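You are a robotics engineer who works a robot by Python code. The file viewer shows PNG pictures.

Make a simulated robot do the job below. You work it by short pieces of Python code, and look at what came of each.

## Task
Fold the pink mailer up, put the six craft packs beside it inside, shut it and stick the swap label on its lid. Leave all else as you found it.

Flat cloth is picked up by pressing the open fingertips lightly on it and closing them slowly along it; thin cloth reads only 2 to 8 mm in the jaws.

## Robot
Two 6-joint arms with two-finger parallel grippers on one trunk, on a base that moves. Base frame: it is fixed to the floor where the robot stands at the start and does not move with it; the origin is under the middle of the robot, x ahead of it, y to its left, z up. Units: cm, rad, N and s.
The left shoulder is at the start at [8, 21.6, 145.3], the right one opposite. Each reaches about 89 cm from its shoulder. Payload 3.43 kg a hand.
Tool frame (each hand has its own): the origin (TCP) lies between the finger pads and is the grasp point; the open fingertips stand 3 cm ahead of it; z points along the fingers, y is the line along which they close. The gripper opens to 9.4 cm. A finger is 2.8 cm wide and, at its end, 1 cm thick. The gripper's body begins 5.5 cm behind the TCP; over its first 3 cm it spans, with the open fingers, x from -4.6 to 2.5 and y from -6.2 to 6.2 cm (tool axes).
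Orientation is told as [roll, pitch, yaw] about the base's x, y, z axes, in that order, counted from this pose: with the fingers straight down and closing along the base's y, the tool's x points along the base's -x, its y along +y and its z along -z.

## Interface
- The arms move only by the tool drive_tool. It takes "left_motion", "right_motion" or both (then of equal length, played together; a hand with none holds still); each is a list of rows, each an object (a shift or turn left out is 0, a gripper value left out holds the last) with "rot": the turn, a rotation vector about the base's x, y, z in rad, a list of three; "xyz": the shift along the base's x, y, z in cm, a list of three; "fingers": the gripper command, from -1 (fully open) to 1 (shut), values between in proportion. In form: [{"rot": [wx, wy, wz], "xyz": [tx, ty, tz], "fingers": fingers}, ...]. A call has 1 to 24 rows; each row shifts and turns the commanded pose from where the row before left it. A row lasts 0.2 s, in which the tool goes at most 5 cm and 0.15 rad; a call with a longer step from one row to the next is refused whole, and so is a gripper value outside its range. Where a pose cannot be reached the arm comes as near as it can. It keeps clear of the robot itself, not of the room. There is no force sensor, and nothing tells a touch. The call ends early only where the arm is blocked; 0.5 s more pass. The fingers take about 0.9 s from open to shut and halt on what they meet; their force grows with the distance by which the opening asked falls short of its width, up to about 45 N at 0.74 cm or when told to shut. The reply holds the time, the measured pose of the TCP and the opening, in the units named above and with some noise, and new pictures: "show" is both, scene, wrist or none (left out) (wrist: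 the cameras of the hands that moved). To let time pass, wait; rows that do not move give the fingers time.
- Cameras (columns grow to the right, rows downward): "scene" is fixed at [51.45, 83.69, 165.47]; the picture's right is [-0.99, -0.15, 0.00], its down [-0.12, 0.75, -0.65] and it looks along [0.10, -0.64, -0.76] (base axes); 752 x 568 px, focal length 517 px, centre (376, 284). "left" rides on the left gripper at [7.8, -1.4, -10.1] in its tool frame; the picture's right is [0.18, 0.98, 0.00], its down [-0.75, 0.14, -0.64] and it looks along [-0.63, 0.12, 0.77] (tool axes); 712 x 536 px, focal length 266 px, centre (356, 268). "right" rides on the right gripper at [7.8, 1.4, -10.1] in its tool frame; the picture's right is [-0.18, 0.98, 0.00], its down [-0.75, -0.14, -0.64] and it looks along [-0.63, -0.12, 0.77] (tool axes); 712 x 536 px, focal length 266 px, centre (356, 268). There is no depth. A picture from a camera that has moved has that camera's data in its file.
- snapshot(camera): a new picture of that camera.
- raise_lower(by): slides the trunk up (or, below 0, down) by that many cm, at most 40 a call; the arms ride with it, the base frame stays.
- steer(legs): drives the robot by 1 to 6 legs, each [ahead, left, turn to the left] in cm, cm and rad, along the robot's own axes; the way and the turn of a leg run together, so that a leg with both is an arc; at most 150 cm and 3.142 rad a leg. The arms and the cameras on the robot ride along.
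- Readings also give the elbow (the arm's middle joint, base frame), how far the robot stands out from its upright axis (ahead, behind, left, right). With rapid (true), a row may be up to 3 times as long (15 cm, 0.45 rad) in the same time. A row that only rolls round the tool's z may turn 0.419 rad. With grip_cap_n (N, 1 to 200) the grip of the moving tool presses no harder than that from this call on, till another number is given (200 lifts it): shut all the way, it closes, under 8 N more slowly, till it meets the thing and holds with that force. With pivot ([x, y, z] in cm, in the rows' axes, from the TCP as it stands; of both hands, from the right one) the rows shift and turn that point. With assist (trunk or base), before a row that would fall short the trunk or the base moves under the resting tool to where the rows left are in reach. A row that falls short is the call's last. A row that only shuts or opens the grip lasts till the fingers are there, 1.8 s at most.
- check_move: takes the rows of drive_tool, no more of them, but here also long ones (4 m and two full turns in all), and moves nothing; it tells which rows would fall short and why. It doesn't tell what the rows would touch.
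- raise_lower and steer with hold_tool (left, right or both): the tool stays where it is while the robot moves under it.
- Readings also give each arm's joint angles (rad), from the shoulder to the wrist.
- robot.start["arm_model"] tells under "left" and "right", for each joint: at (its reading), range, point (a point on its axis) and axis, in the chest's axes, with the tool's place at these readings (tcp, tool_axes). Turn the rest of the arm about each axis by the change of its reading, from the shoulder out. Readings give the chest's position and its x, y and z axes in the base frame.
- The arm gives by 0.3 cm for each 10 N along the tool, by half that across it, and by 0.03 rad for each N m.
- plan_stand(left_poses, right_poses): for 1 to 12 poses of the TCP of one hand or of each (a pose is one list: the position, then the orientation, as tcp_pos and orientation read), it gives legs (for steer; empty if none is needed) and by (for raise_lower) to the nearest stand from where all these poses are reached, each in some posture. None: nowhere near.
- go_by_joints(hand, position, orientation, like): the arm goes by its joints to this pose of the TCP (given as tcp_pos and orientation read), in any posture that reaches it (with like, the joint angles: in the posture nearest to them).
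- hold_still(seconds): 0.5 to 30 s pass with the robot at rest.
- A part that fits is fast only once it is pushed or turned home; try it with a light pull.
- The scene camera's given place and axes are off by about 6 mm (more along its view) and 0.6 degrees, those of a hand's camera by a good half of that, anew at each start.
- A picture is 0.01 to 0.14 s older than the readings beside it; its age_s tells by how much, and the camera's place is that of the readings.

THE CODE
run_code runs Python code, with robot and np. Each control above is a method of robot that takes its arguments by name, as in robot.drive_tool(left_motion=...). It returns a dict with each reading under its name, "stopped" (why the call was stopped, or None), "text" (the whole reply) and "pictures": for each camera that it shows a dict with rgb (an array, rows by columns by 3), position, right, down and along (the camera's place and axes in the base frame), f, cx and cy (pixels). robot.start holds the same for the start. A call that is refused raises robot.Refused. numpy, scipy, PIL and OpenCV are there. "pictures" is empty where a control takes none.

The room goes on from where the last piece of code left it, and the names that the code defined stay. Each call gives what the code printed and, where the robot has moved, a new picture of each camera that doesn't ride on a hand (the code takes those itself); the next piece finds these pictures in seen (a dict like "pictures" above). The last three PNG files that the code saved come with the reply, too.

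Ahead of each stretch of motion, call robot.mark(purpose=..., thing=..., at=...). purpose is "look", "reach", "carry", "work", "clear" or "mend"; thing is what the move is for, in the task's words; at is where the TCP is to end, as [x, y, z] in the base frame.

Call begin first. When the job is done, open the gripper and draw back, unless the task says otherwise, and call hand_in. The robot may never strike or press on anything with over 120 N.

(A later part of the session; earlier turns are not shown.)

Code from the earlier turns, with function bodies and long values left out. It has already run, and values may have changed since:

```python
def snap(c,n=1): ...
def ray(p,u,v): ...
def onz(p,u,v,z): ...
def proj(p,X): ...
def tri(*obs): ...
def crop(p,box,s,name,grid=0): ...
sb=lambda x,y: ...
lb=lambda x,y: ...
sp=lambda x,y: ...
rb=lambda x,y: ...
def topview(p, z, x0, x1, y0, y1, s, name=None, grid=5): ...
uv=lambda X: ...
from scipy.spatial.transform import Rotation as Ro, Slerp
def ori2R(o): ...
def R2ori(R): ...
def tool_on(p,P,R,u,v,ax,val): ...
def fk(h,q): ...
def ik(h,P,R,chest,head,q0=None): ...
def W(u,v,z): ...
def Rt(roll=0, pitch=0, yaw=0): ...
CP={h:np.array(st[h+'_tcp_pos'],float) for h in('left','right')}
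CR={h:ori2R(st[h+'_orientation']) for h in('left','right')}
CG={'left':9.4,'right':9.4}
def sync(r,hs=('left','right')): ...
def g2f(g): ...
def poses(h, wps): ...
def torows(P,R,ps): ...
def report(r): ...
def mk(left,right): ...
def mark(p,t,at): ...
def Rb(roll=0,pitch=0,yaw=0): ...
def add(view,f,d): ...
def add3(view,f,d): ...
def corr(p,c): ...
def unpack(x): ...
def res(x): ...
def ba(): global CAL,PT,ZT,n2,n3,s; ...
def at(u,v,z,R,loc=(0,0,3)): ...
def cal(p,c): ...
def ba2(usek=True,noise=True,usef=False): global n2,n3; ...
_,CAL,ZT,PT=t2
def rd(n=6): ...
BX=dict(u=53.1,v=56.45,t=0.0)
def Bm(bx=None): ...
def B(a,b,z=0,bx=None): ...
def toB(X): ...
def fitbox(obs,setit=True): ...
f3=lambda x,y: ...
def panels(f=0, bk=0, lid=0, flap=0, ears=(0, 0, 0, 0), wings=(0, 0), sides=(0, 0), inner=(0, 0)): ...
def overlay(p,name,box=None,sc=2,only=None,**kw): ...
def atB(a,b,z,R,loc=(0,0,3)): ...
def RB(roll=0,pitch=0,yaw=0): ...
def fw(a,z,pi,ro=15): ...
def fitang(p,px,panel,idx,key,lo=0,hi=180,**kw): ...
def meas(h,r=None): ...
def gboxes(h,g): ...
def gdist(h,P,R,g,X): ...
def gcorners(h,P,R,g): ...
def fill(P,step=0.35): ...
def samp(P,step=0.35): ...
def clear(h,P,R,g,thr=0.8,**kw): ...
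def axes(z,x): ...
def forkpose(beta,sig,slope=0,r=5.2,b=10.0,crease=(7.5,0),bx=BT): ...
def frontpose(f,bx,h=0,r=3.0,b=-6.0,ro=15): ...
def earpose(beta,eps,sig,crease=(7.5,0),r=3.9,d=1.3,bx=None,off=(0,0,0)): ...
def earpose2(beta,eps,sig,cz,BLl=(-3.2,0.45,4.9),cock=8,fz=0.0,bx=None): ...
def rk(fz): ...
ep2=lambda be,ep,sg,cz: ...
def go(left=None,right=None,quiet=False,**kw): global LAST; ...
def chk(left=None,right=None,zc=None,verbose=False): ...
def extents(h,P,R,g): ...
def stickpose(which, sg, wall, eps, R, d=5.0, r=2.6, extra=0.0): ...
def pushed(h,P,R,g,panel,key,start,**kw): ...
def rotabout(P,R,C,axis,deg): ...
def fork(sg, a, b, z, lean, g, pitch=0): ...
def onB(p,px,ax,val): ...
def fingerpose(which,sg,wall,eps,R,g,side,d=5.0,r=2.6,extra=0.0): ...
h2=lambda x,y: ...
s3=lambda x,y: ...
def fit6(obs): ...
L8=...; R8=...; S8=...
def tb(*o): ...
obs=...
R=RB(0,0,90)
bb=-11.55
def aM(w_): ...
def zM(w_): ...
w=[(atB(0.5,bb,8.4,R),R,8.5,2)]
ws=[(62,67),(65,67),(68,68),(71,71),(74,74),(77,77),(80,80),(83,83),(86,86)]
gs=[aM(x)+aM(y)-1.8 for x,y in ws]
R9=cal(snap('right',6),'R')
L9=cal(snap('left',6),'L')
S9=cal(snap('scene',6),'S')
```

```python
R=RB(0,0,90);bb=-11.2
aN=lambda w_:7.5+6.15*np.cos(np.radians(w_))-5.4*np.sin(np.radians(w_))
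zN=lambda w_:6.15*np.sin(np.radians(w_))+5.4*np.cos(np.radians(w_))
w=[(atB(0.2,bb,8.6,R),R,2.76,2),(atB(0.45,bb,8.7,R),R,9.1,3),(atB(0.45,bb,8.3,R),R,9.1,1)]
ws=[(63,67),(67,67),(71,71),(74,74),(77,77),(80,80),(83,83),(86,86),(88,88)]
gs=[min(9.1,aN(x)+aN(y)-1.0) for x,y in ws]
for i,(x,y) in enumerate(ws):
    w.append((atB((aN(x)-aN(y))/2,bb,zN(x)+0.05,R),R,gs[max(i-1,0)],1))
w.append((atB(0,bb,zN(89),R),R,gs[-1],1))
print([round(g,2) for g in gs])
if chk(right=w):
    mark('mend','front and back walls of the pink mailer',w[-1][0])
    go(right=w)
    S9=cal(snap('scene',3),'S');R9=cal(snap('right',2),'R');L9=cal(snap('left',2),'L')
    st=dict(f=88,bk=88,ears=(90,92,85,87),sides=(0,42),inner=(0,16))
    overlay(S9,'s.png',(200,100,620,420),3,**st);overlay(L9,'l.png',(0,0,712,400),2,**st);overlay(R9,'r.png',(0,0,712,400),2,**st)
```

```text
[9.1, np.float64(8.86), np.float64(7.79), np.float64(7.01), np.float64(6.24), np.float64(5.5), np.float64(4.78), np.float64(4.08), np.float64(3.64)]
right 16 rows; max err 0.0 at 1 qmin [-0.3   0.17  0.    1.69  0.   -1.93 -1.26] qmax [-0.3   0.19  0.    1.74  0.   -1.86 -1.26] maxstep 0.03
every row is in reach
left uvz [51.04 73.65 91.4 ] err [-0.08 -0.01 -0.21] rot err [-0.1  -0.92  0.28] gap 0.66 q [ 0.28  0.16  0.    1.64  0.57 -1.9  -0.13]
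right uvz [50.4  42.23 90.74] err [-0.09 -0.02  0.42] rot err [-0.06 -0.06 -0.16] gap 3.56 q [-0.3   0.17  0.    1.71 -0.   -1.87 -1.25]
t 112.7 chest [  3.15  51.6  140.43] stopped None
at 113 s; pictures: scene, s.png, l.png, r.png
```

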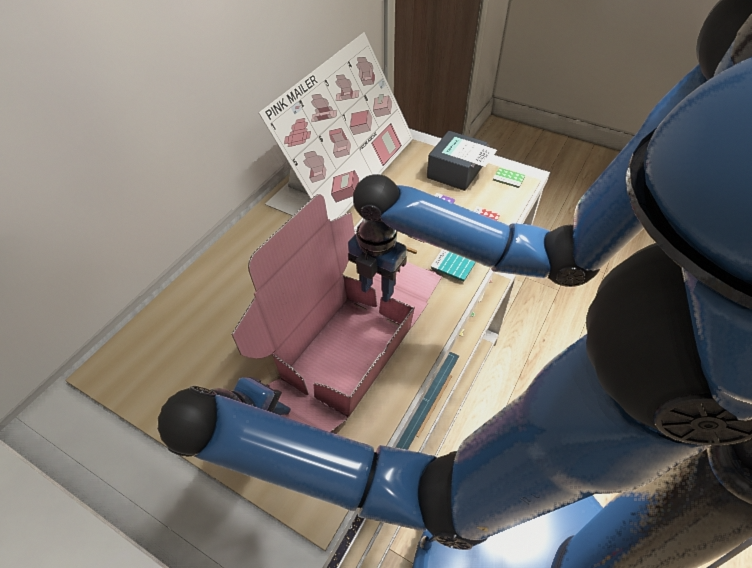

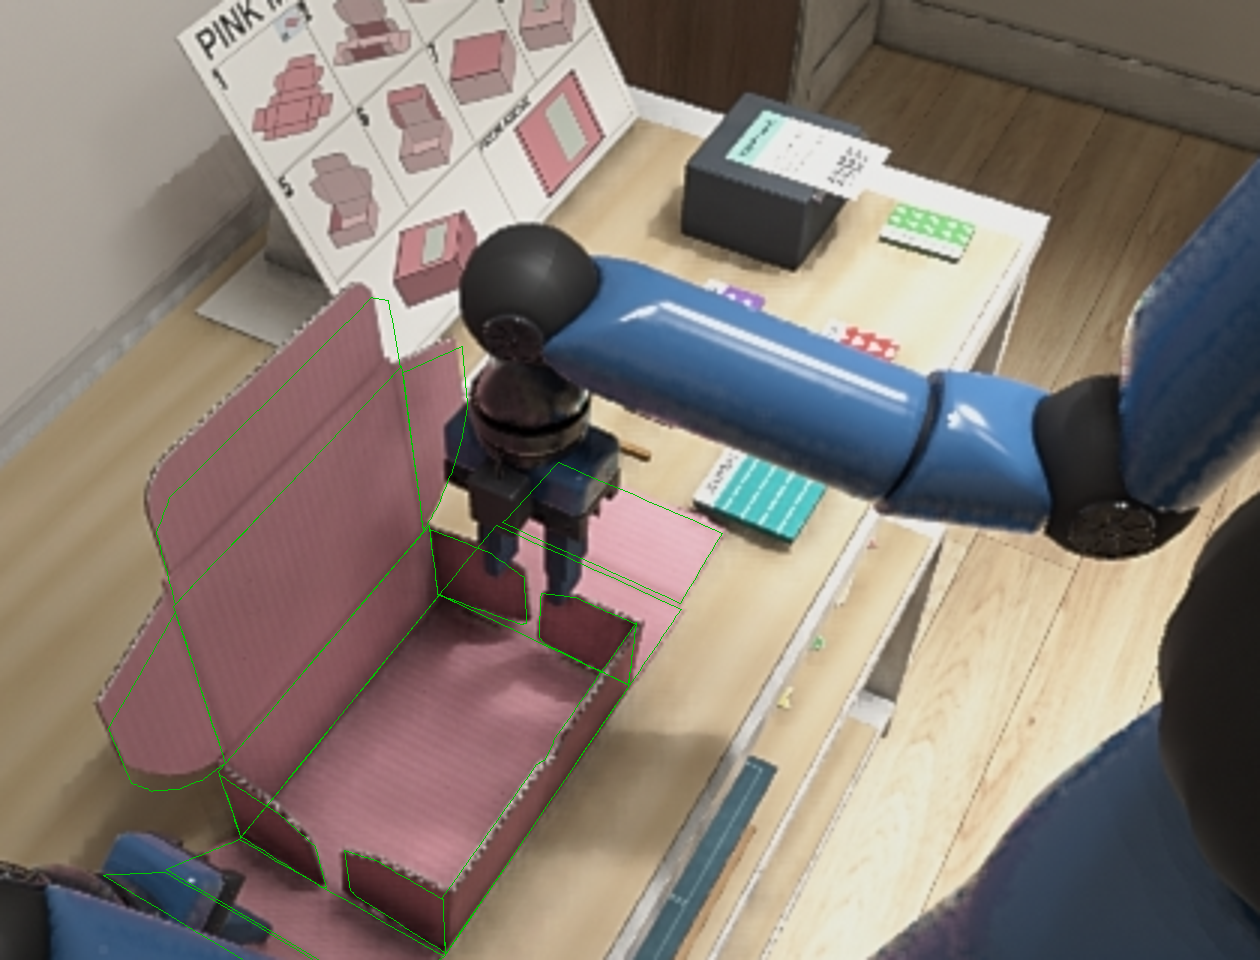

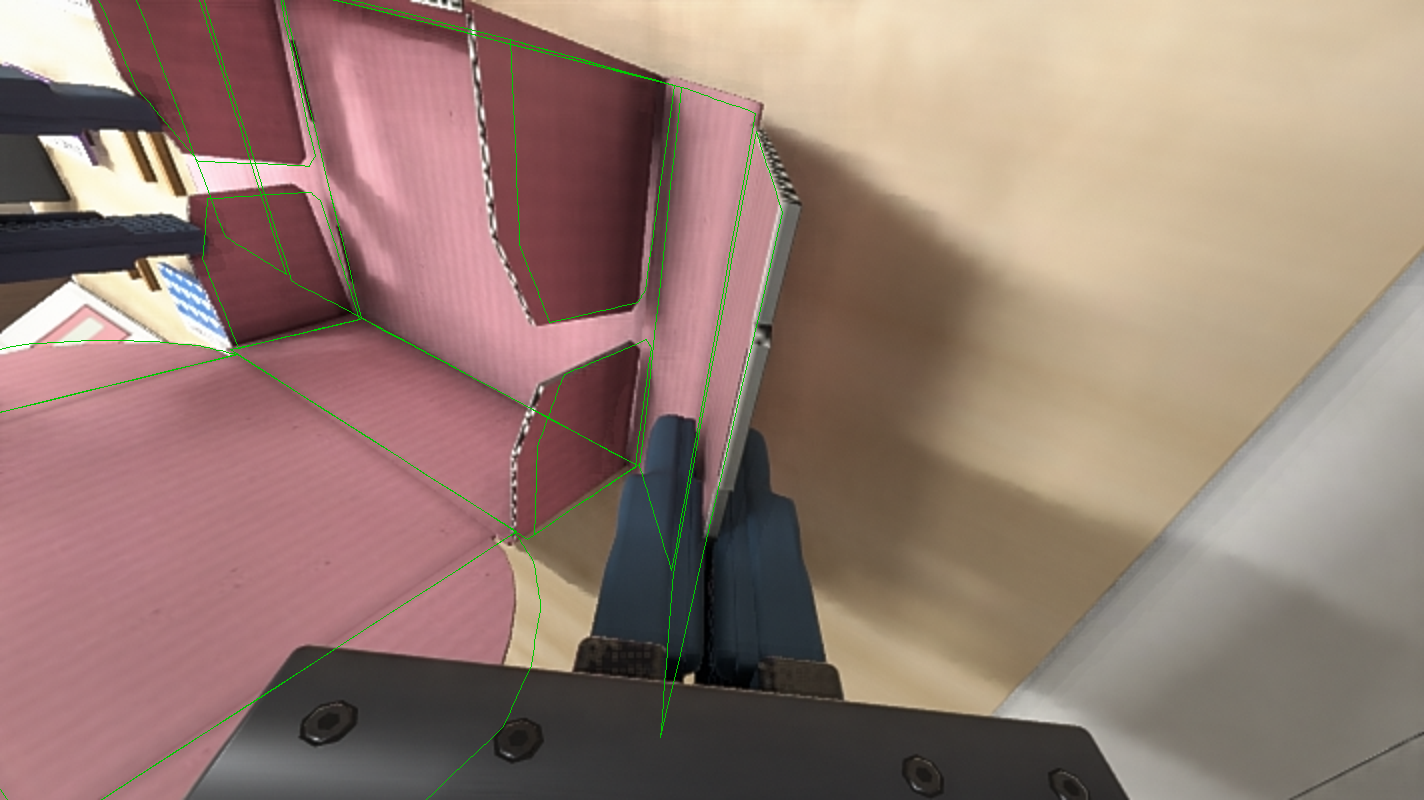

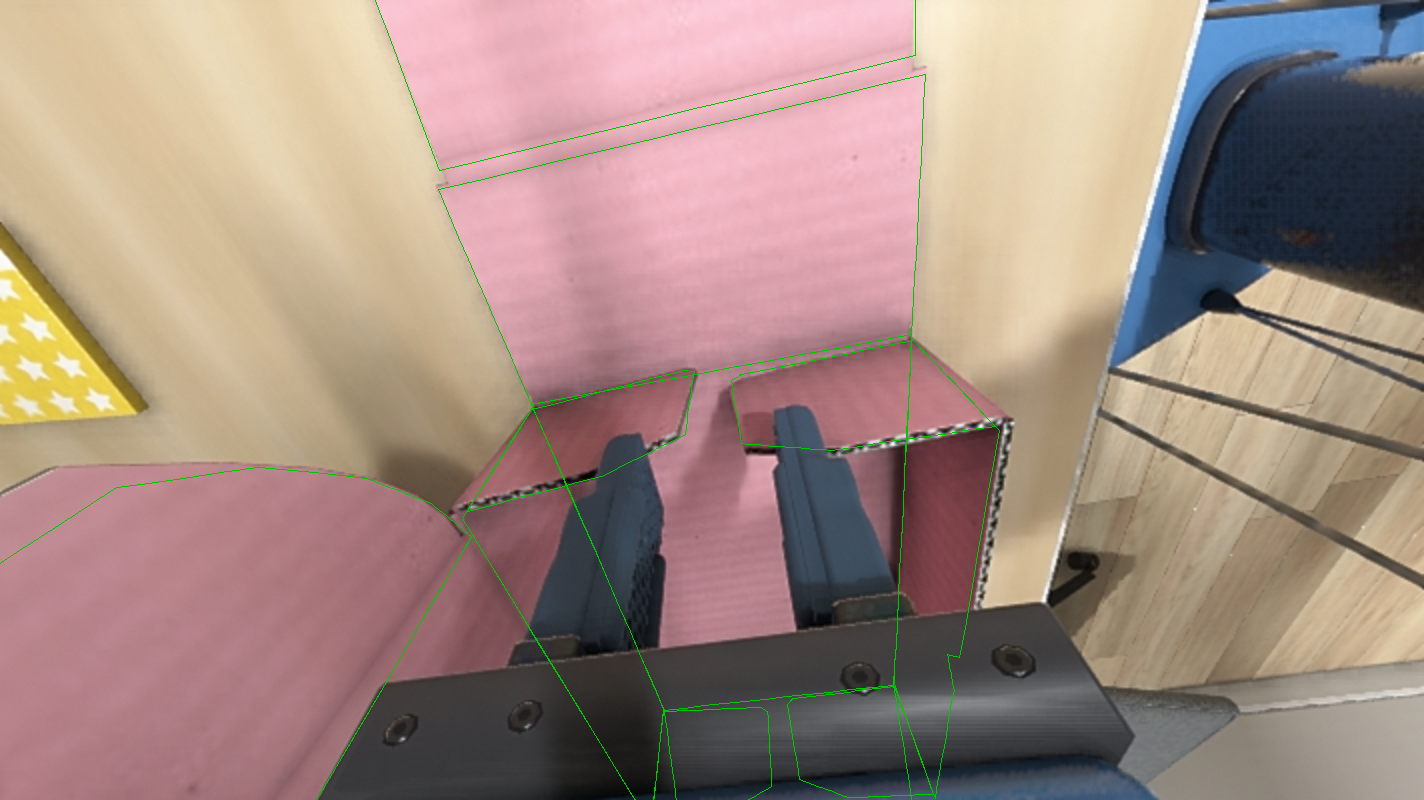

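```python
def Tof(h,sg):
    return toB(CP[h]+CR[h]@[0,sg*max(CG[h],0.66)/2,3])
print(Tof('left',1))
a0=Tof('left',1)[0]
w=[fork(1,a0,19.2,7.9,32,2.4)+(2,),fork(1,a0,22.3,8.6,30,2.4)+(2,),fork(1,0,26.6,8.0,25,2.4)+(2,)]
for P,R,g in poses('left',w): print(extents('left',P,R,g))
if chk(left=w):
    mark('reach','left side wall of the pink mailer',w[-1][0])
    go(left=w)
    S10=cal(snap('scene',3),'S');R10=cal(snap('right',2),'R');L10=cal(snap('left',2),'L')
    st=dict(f=87,bk=87,ears=(90,92,85,87),sides=(0,22),inner=(0,8))
    overlay(S10,'s.png',(200,180,520,460),4,**st);overlay(L10,'l.png',(0,0,712,400),2,**st);overlay(R10,'r.png',(0,0,712,400),2,**st)
```

```text
[ 0.09 18.91  7.81]
low 7.3 f+10, vmax 88.7 ball
low 7.6 f+10, vmax 88.5 ball
low 7.9 f+10, vmax 89.7 ball
low 8.3 f+10, vmax 90.9 ball
low 8.0 f+10, vmax 92.1 ball
low 7.8 f+10, vmax 93.3 ball
left 6 rows; max err 0.0 at 5 qmin [ 0.27  0.17  0.    1.62  0.44 -1.98 -0.24] qmax [ 0.38  0.22  0.    1.65  0.57 -1.92 -0.11] maxstep 0.05
every row is in reach
left uvz [51.17 80.49 92.09] err [ 0.01  0.27 -0.22] rot err [-0.17 -0.86  0.17] gap 2.43 q [ 0.38  0.21  0.    1.63  0.44 -1.97 -0.25]
right uvz [50.39 42.26 90.74] err [-0.1   0.    0.42] rot err [-0.06 -0.11 -0.28] gap 3.56 q [-0.3   0.17  0.    1.71 -0.   -1.87 -1.25]
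t 114.5 chest [  3.14  51.62 140.42] stopped None
at 114 s; pictures: scene, s.png, l.png, r.png
```

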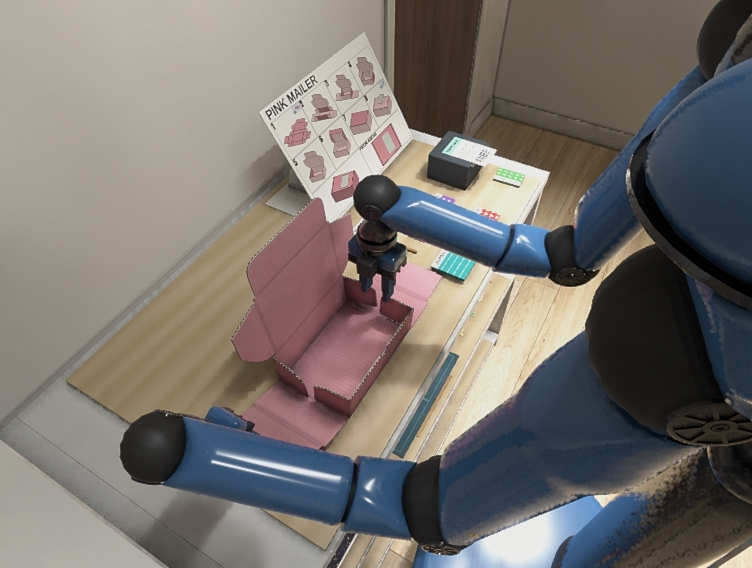

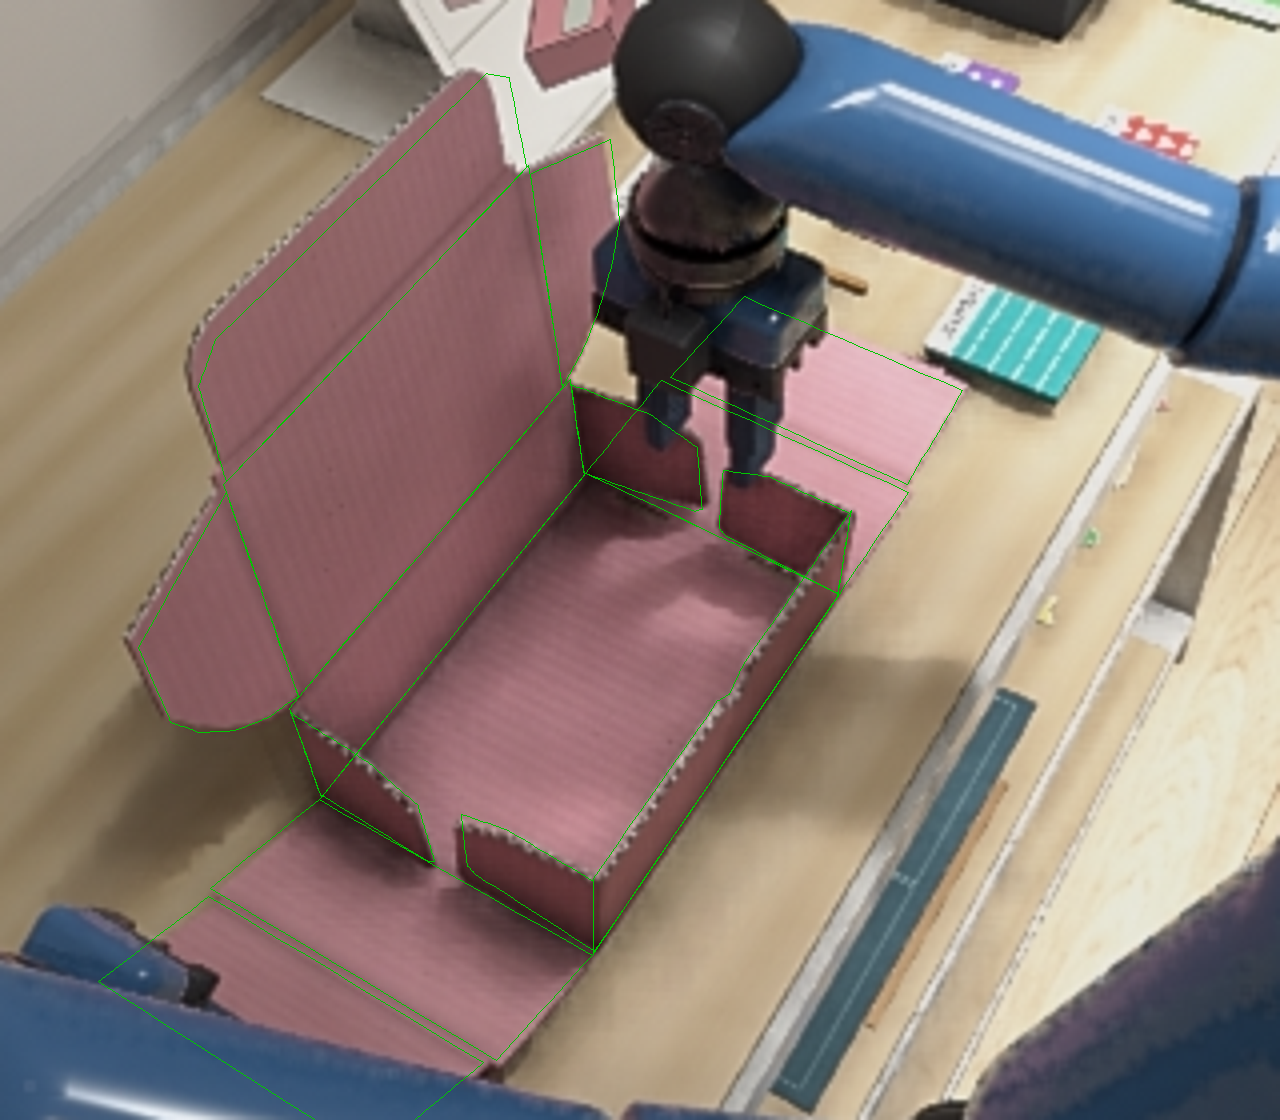

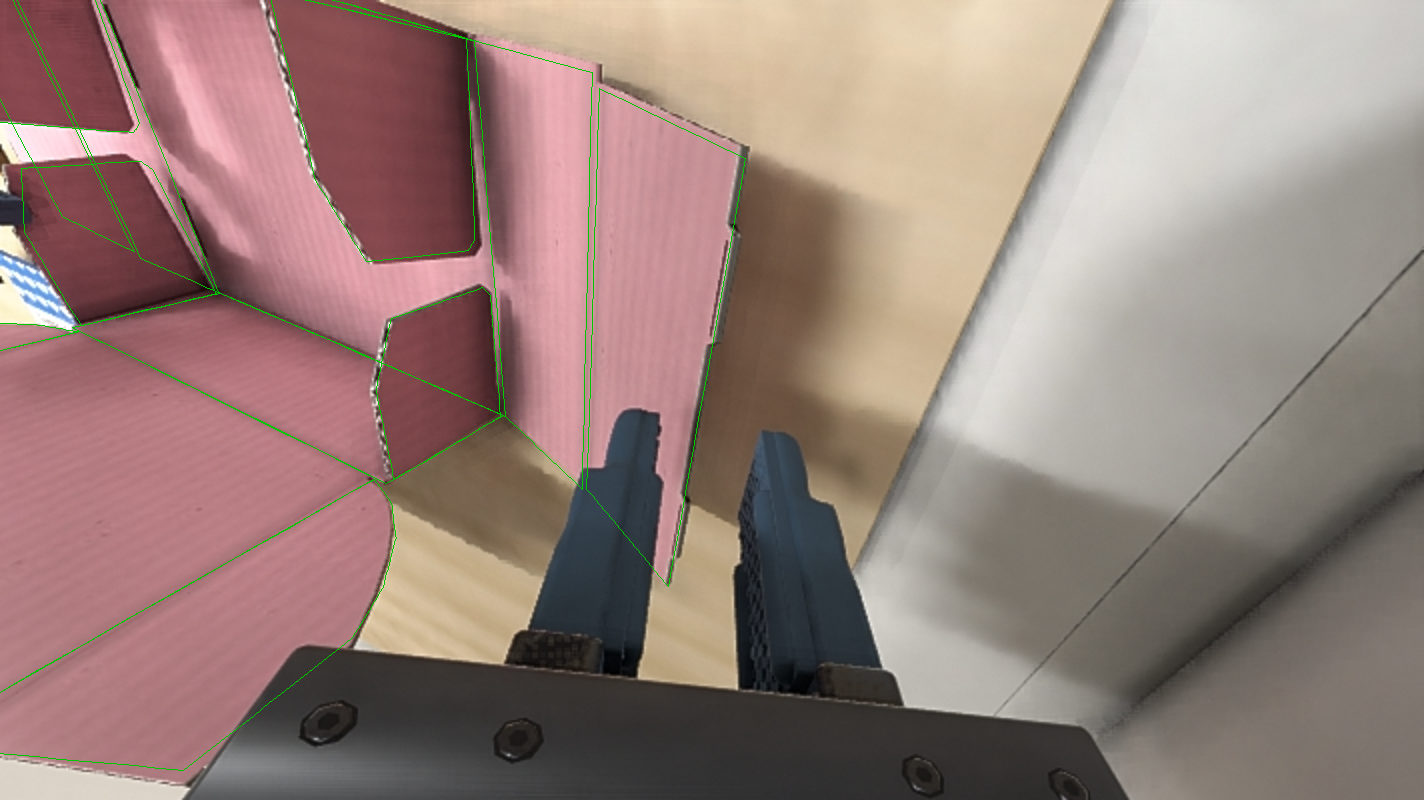

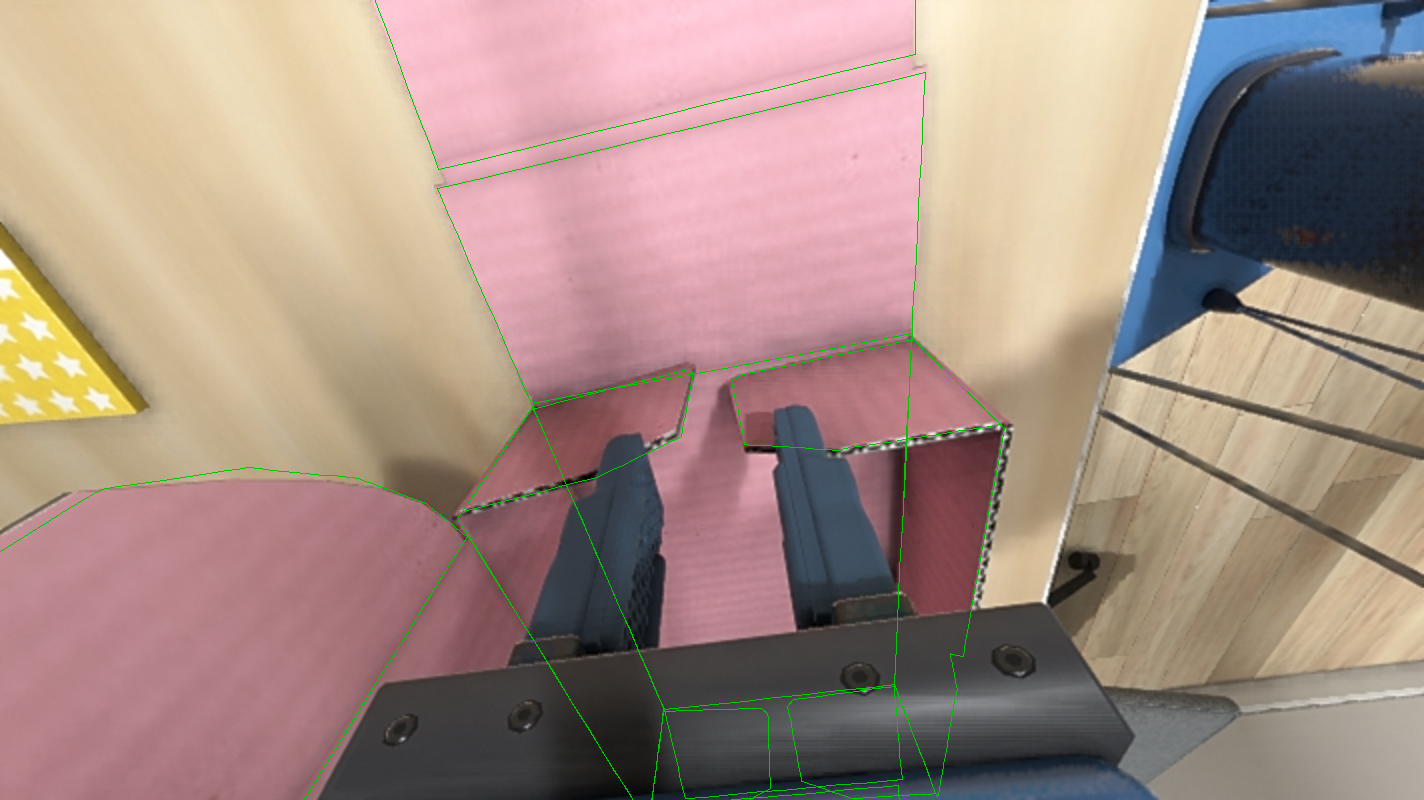

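```python
def ipose(sg,a,b,z,lean,g):
    l=np.radians(lean);return fork(sg,a,b+g*np.cos(l),z-g*np.sin(l),lean,g)
w=[fork(1,0,27.0,5.9,22,0.8)+(2,),fork(1,0,25.8,3.3,28,0.8)+(1,)]
for (b,z,l,g,n) in [(21.8,3.9,36,0.8,2),(19.4,5.2,42,1.6,1),(17.3,7.0,45,3,1),(14.6,8.3,45,4,1),(11.7,8.8,45,4.4,2),(9.8,9.0,45,4.4,1),(8.3,8.9,42,4.4,2)]:
    w.append(ipose(1,0,b,z,l,g)+(n,))
def hh(PL,RL,gL,PR,RR,gR):
    X=np.concatenate([samp(c[[0,1,3,2]],1.0) for c in gcorners('left',PL,RL,gL).values()]+[c for c in gcorners('left',PL,RL,gL).values()])
    return round(min(gdist('right',PR,RR,gR,X).values()),1)
for P,R,g in poses('left',w): print(extents('left',P,R,g),[c for c in clear('left',P,R,g,1.0,f=87,bk=87,ears=(90,92,85,87),sides=(0,-5)) if c[:2] not in('sL','iL')],hh(P,R,g,CP['right'],CR['right'],CG['right']))
ok=chk(left=w)
```

```text
low 6.9 f+10, vmax 93.3 ball [] 30.9
low 5.7 f+10, vmax 93.3 ball [] 31.2
low 3.0 f+10, vmax 94.3 ball [] 31.1
low 3.0 f+10, vmax 94.1 ball [] 30.2
low 3.1 f+10, vmax 93.8 ball [] 29.2
low 3.7 f+10, vmax 93.6 ball [] 26.9
low 4.4 f+10, vmax 92.8 ball [] 24.3
low 5.0 f+10, vmax 90.5 ball [] 21.3
low 5.0 f+10, vmax 89.1 ball [] 19.8
low 5.2 f+10, vmax 87.7 ball [] 18.4
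low 5.4 f+10, vmax 85.8 ball [] 16.6
low 5.5 f+10, vmax 84.7 ball ['eBL-f+1 0.8'] 15.9
low 5.5 f+10, vmax 83.5 ball ['eFL-f+1 0.8', 'eBL-f+1 0.2'] 15.2
left 13 rows; max err 0.0 at 7 qmin [ 0.15  0.13  0.    1.39  0.38 -1.95 -0.32] qmax [ 0.4   0.22  0.    1.6   0.79 -1.79 -0.02] maxstep 0.12
every row is in reach
at 114 s; pictures: scene
```

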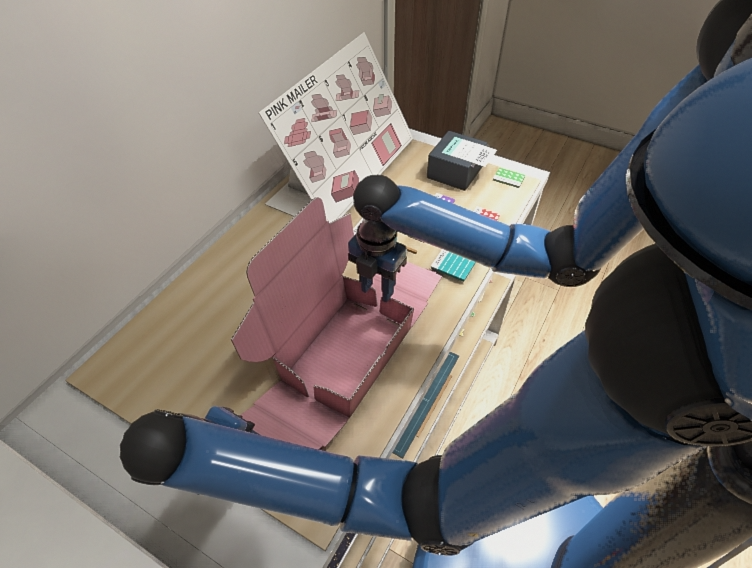

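```python
mark('work','left side wall of the pink mailer',w[-1][0])
go(left=w)
S10=cal(snap('scene',3),'S');R10=cal(snap('right',2),'R');L10=cal(snap('left',2),'L')
st=dict(f=87,bk=87,ears=(90,92,85,90),sides=(0,89),inner=(0,62))
overlay(S10,'s.png',(200,180,520,460),4,**st);overlay(L10,'l.png',(0,0,712,400),2,**st);overlay(R10,'r.png',(0,0,712,400),2,**st)
```

```text
left uvz [50.87 65.48 90.68] err [-0.03  0.09 -0.06] rot err [-0.06 -0.57  0.51] gap 4.44 q [ 0.15  0.12  0.    1.6   0.74 -1.78 -0.02]
right uvz [50.33 42.26 90.58] err [-0.17  0.01  0.26] rot err [-0.06  0.06 -0.16] gap 3.59 q [-0.3   0.17  0.    1.7  -0.   -1.87 -1.25]
t 117.5 chest [  3.15  51.61 140.42] stopped None
at 117 s; pictures: scene, s.png, l.png, r.png
```

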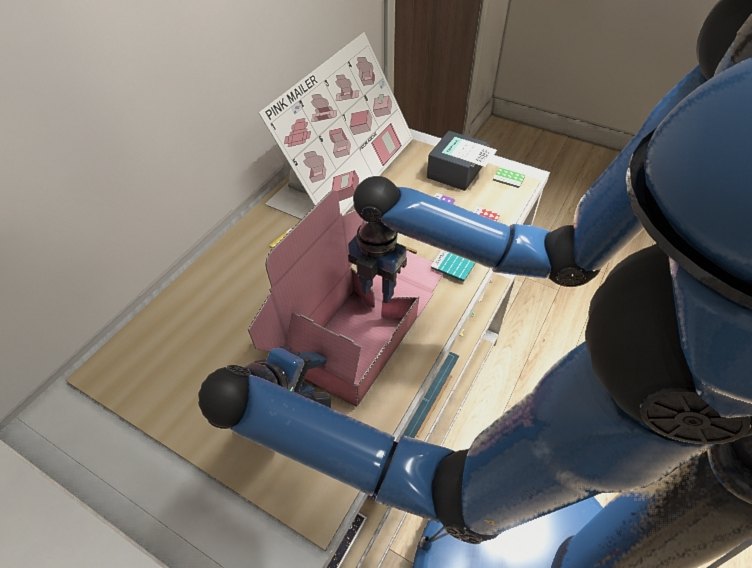

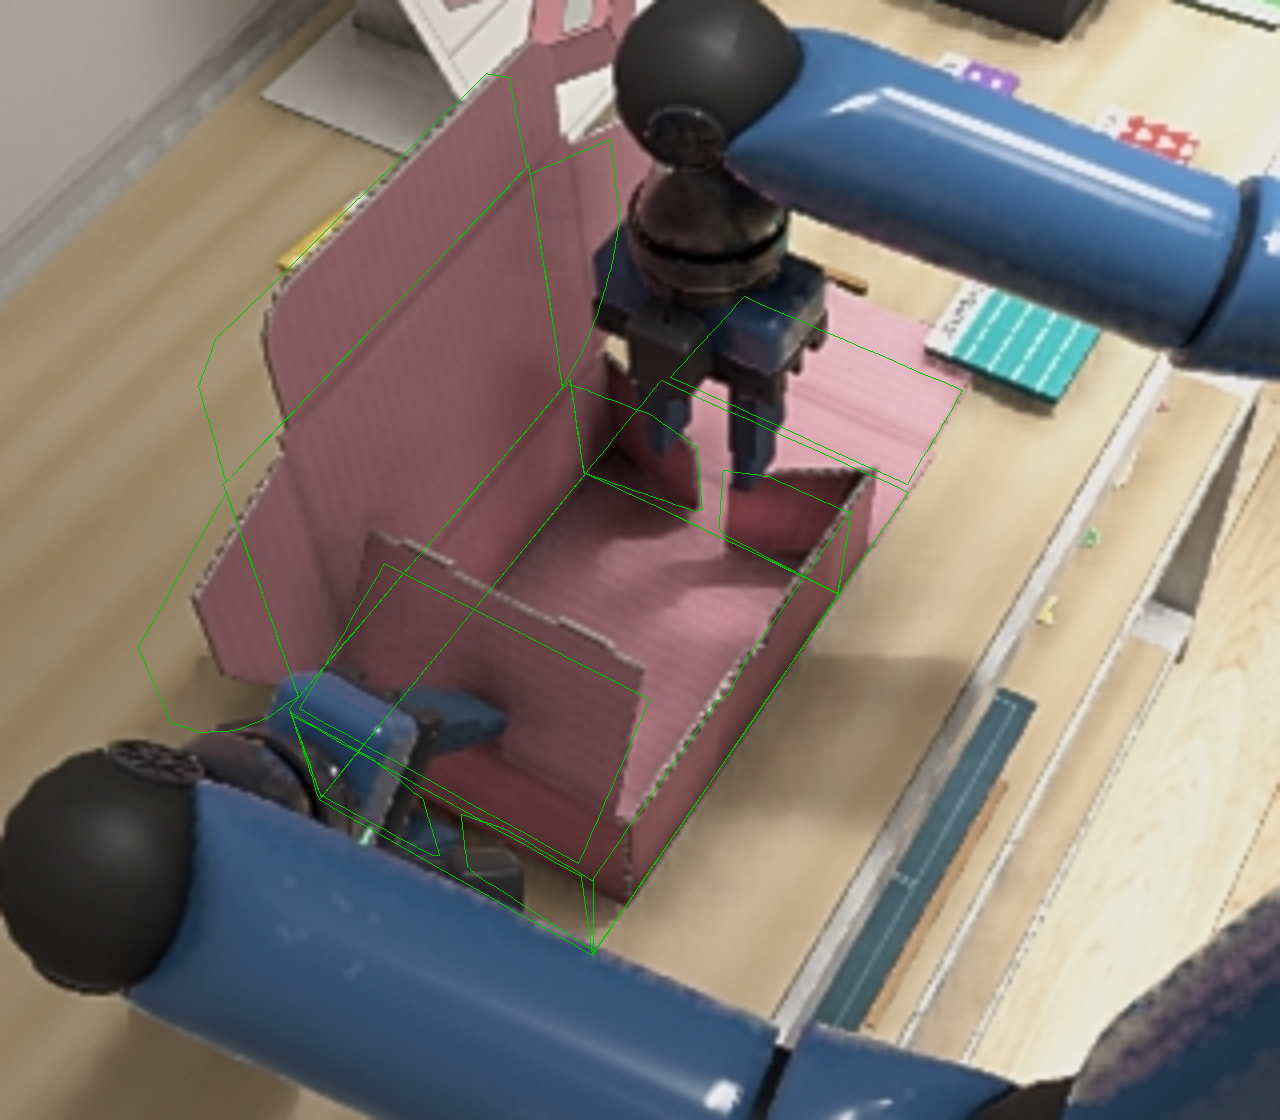

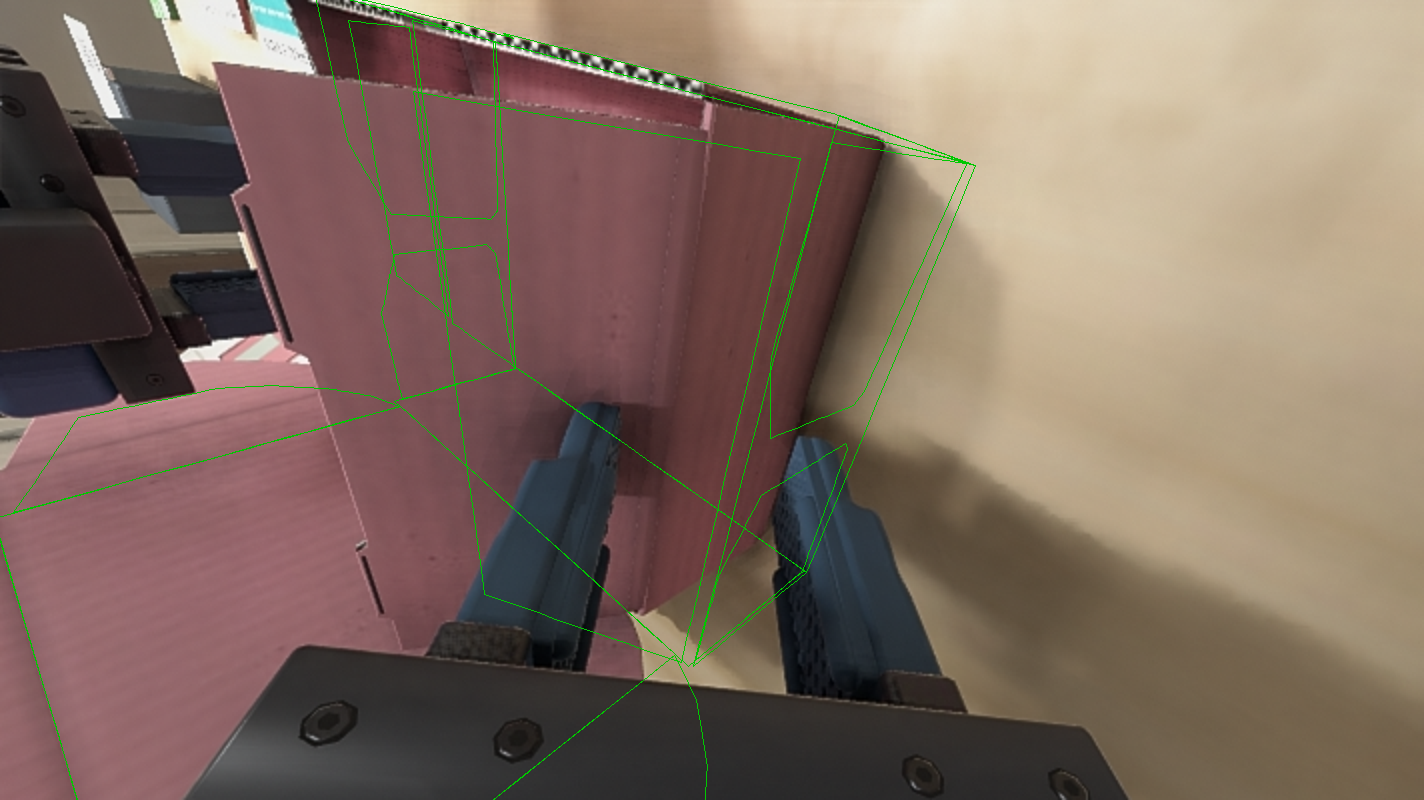

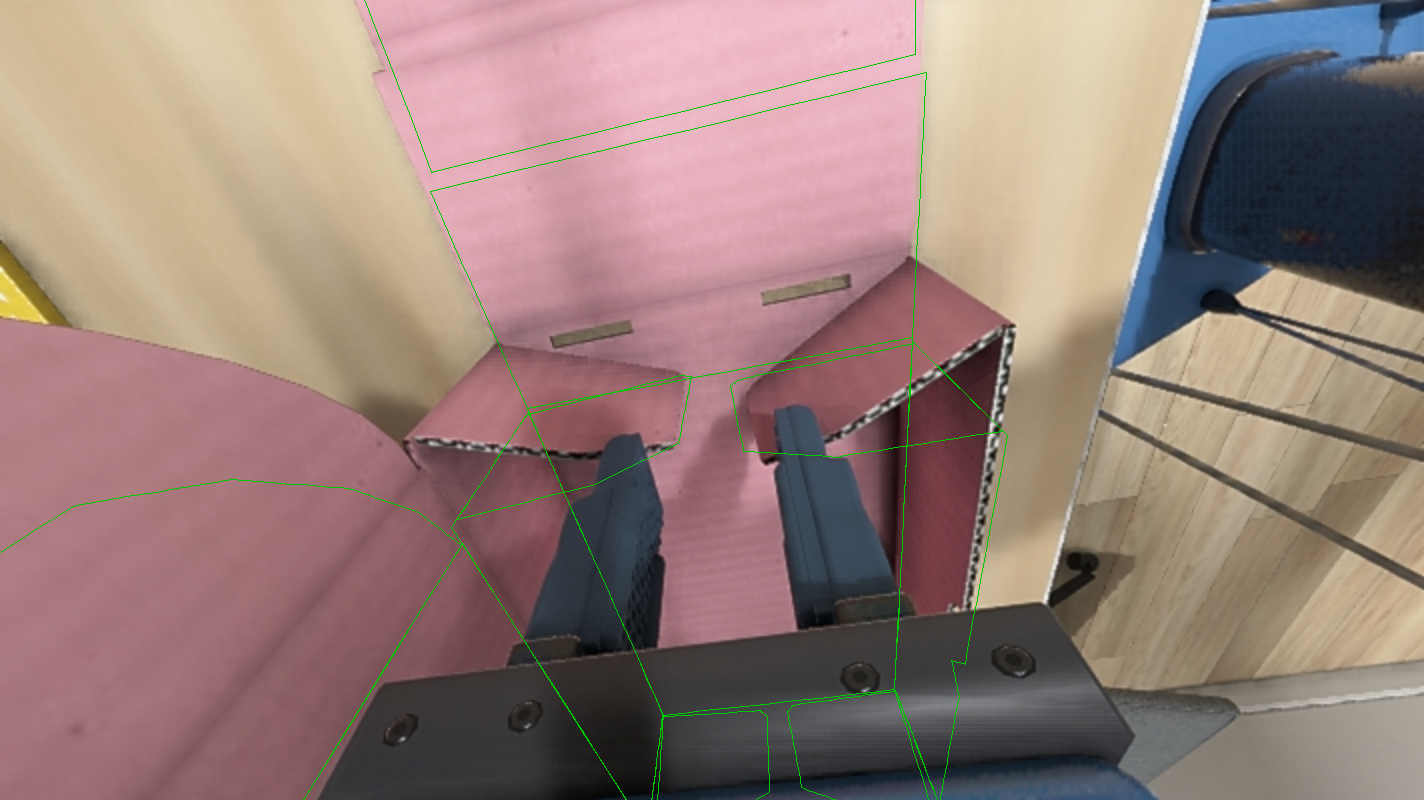

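```python
S10=cal(snap('scene',8),'S');R10=cal(snap('right',3),'R');L10=cal(snap('left',3),'L')
crop(S10,(390,230,490,300),10,'s.png',10);crop(S8,(390,230,490,300),10,'s2.png',10);crop(R10,(200,0,712,200),2.5,'r.png',20)
obs=[(R10,'slRB',h2(592,334)),(R10,'slRF',h2(806,289)),(R10,'FR',h2(909,257)),(R10,'BR',h2(498,343)),(L10,(-7.55,11.3),h2(885,146)),(S10,(-7.55,11.3),(200+627/4,180+901/4))]
fit6(obs);fitbox(obs,False)
print(PT.keys() if hasattr(PT,'keys') else PT)
```

```text
d(a,b,z), rot(a,b,z) [ 0.11 -2.74 -0.06  2.02 -1.76 -0.1 ] res [ 1.1 -0.1 -0.4  0.7  0.1 -0.2 -0.8 -0.3 -0.2 -0.3 -1.   1.3]
box [50.77 50.61 -1.  ] res [-0.5  0.2  0.1  1.3  2.7  0.3 -2.6 -0.3 -0.9 -0.5 -0.7  1.1]
dict_keys(['BL', 'BR', 'FL', 'FR', 'eBL1', 'eBR1', 'eFL1', 'eFL2', 'eFR1', 'eFR2', 'ftL', 'ftR', 'iL_b', 'iL_f', 'iR_b', 'iR_f', 'lidL', 'lidR', 'lidfL', 'lidfR', 'nL', 'nR', 'sL_b', 'sL_f', 'sR_b', 'sR_f', 'slLB', 'slLF', 'slRB', 'slRF', 'wL1', 'wL2', 'wR1', 'wR2', 'bl_bl', 'bl_br', 'bl_fl', 'bl_fr', 'card', 'lab_br', 'lab_fl', 'pu_bl', 'pu_br', 'pu_fl', 'pu_fr', 're_bl', 're_br', 're_fl', 're_fr', 'te_bl', 'te_br', 'te_fl', 'te_fr'])
at 117 s; pictures: s.png, s2.png, r.png
```

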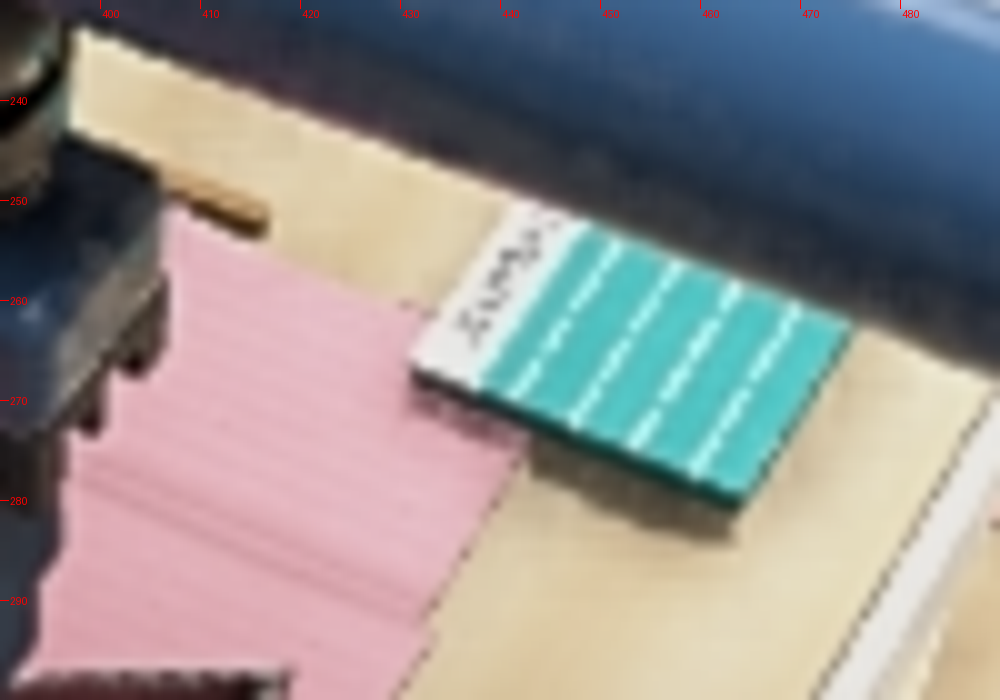

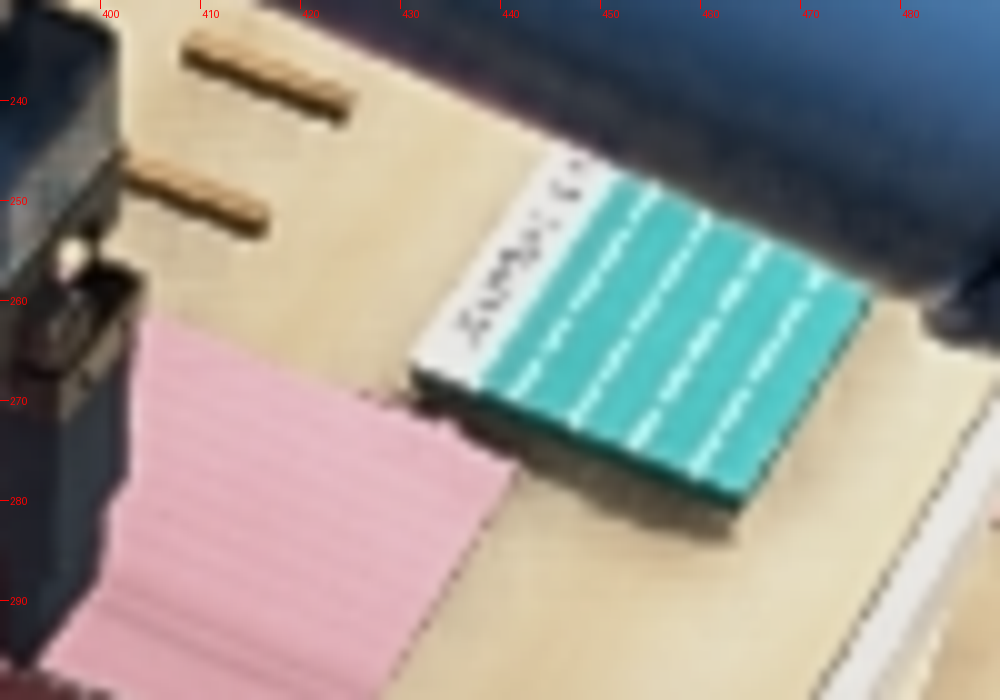

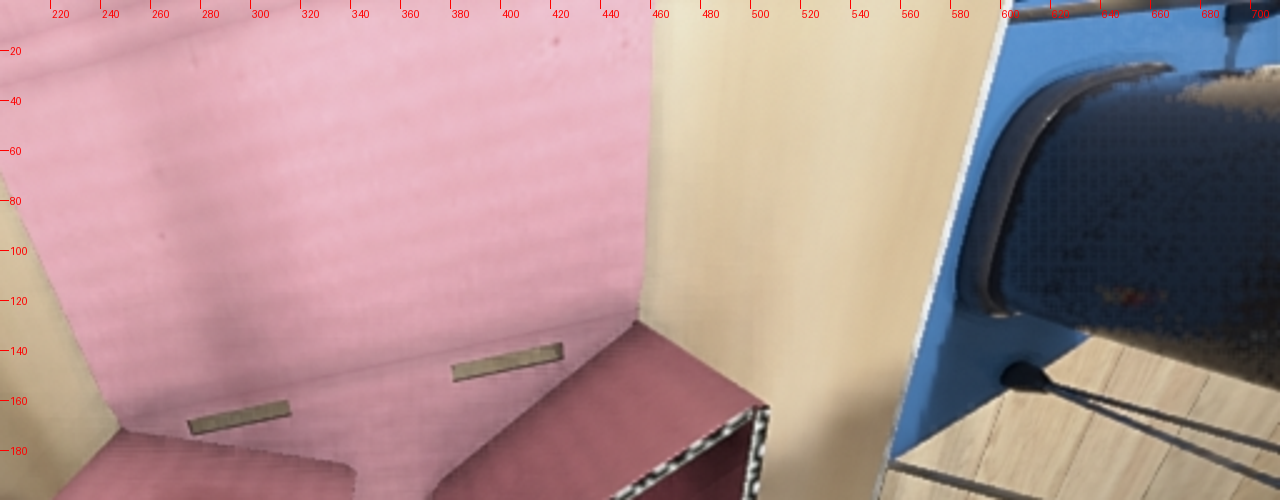

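```python
BX.update(u=50.77,v=50.61,t=-1.0)
print('theta',fitang(L10,h2(706,100),'sL',1,lambda a:dict(sides=(0,a))),'phi',fitang(L10,h2(215,62),'iL',1,lambda a:dict(inner=(0,a)),sides=(0,89)))
def io(sg,a,I,O):
    d=np.array(I)-np.array(O);return fork(sg,a,O[0],O[1],np.degrees(np.arctan2(d[1],-d[0])),np.linalg.norm(d))
def lag(w,h,k=1):
    ps=poses(h,w);gs=[CG[h]]*k+[p[2] for p in ps];ps=ps+[ps[-1]]*k
    return [(P,R,g,1) for (P,R,_),g in zip(ps,gs)]
def lin(h,w):
    # like poses, but the opening is interpolated too
    out=[];g0=CG[h];P0,R0=CP[h],CR[h]
    for P,R,g,n in w:
        rv=Ro.from_matrix(R@R0.T).as_rotvec();n=max(n,int(np.ceil(np.linalg.norm(rv)/0.147)),int(np.ceil(np.linalg.norm(P-P0)/4.9)))
        for i in range(1,n+1): out.append((P0+(P-P0)*i/n,Ro.from_rotvec(rv*i/n).as_matrix()@R0,g0+(g-g0)*i/n,1))
        P0,R0,g0=P,R,g
    return out
R=RB(0,0,90)
wr=lin('right',[(atB(-0.1,-11.1,6.15,R),R,2.8,2),(atB(-0.1,-11.1,5.9,R),R,2.8,1)])
wl=lin('left',[io(1,0,(9.9,11.7),(14.8,6.8))+(2,),io(1,0,(9.5,11.9),(14.5,6.9))+(1,),io(1,0,(8.0,11.3),(13.0,6.3))+(2,),io(1,0,(6.25,10.3),(11.6,5.6))+(2,),io(1,0,(5.7,7.6),(11.6,4.9))+(3,)])
for P,R_,g,n in wl: print(round(g,2),extents('left',P,R_,g),[c for c in clear('left',P,R_,g,1.0,f=90,bk=90,ears=(90,92,85,90),sides=(0,-5)) if c[:2] not in('sL','iL')],hh(P,R_,g,*wr[-1][:3]))
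if chk(left=wl,right=wr):
    mark('work','left inner wall of the pink mailer',wl[-1][0])
    go(left=wl,right=wr)
    S11=cal(snap('scene',3),'S');R11=cal(snap('right',2),'R');L11=cal(snap('left',2),'L')
    st=dict(f=90,bk=90,ears=(90,92,88,90),sides=(0,89),inner=(0,90))
    overlay(S11,'s.png',(200,180,520,460),4,**st);overlay(L11,'l.png',(0,0,712,400),2,**st);overlay(R11,'r.png',(0,0,712,400),2,**st)
```

```text
theta (np.float64(7.7344379533071725), np.float64(179.5)) phi (np.float64(8.259895424167777), np.float64(28.5))
5.66 low 5.9 f+10, vmax 83.7 ball [] 16.6
6.93 low 6.3 f+10, vmax 84.0 ball [] 15.7
7.07 low 6.4 f+10, vmax 83.6 ball [] 15.3
7.07 low 6.1 f+10, vmax 82.9 ball [] 14.6
7.07 low 5.8 f+10, vmax 82.1 ball [] 14.0
7.1 low 5.5 f+10, vmax 80.8 ball [] 13.2
7.12 low 5.2 f+10, vmax 79.4 ball ['eFL-f+1 0.8', 'eBL-f+1 0.6'] 12.5
6.91 low 5.0 f+10, vmax 77.5 ball ['eFL-f+1 0.8', 'eBL-f+1 0.6'] 12.6
6.7 low 4.8 f+10, vmax 75.5 ball ['eFL-f+1 0.8', 'eBL-f+1 0.6'] 12.7
6.49 low 4.7 f+10, vmax 73.4 ball ['eFL-f+1 0.8', 'eBL-f+1 0.6'] 12.6
left 10 rows; max err 0.0 at 0 qmin [-0.1   0.12  0.    1.6   0.43 -1.82 -0.01] qmax [ 0.16  0.14  0.    1.67  0.8  -1.74  0.17] maxstep 0.1
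right 10 rows; max err 0.0 at 1 qmin [-0.27  0.15  0.    1.7   0.   -1.86 -1.32] qmax [-0.24  0.16  0.    1.71  0.   -1.85 -1.28] maxstep 0.03
every row is in reach
left uvz [50.94 60.49 89.99] err [ 0.   -0.01 -0.07] rot err [-0.17 -0.74  0.23] gap 6.46 q [-0.1   0.12  0.    1.69  0.43 -1.73  0.18]
right uvz [50.55 39.52 90.61] err [0.08 0.01 0.63] rot err [-0.18 -0.28 -0.33] gap 2.76 q [-0.24  0.15  0.    1.72 -0.01 -1.87 -1.31]
t 119.9 chest [  3.11  51.6  140.42] stopped None
at 120 s; pictures: scene, s.png, l.png, r.png
```

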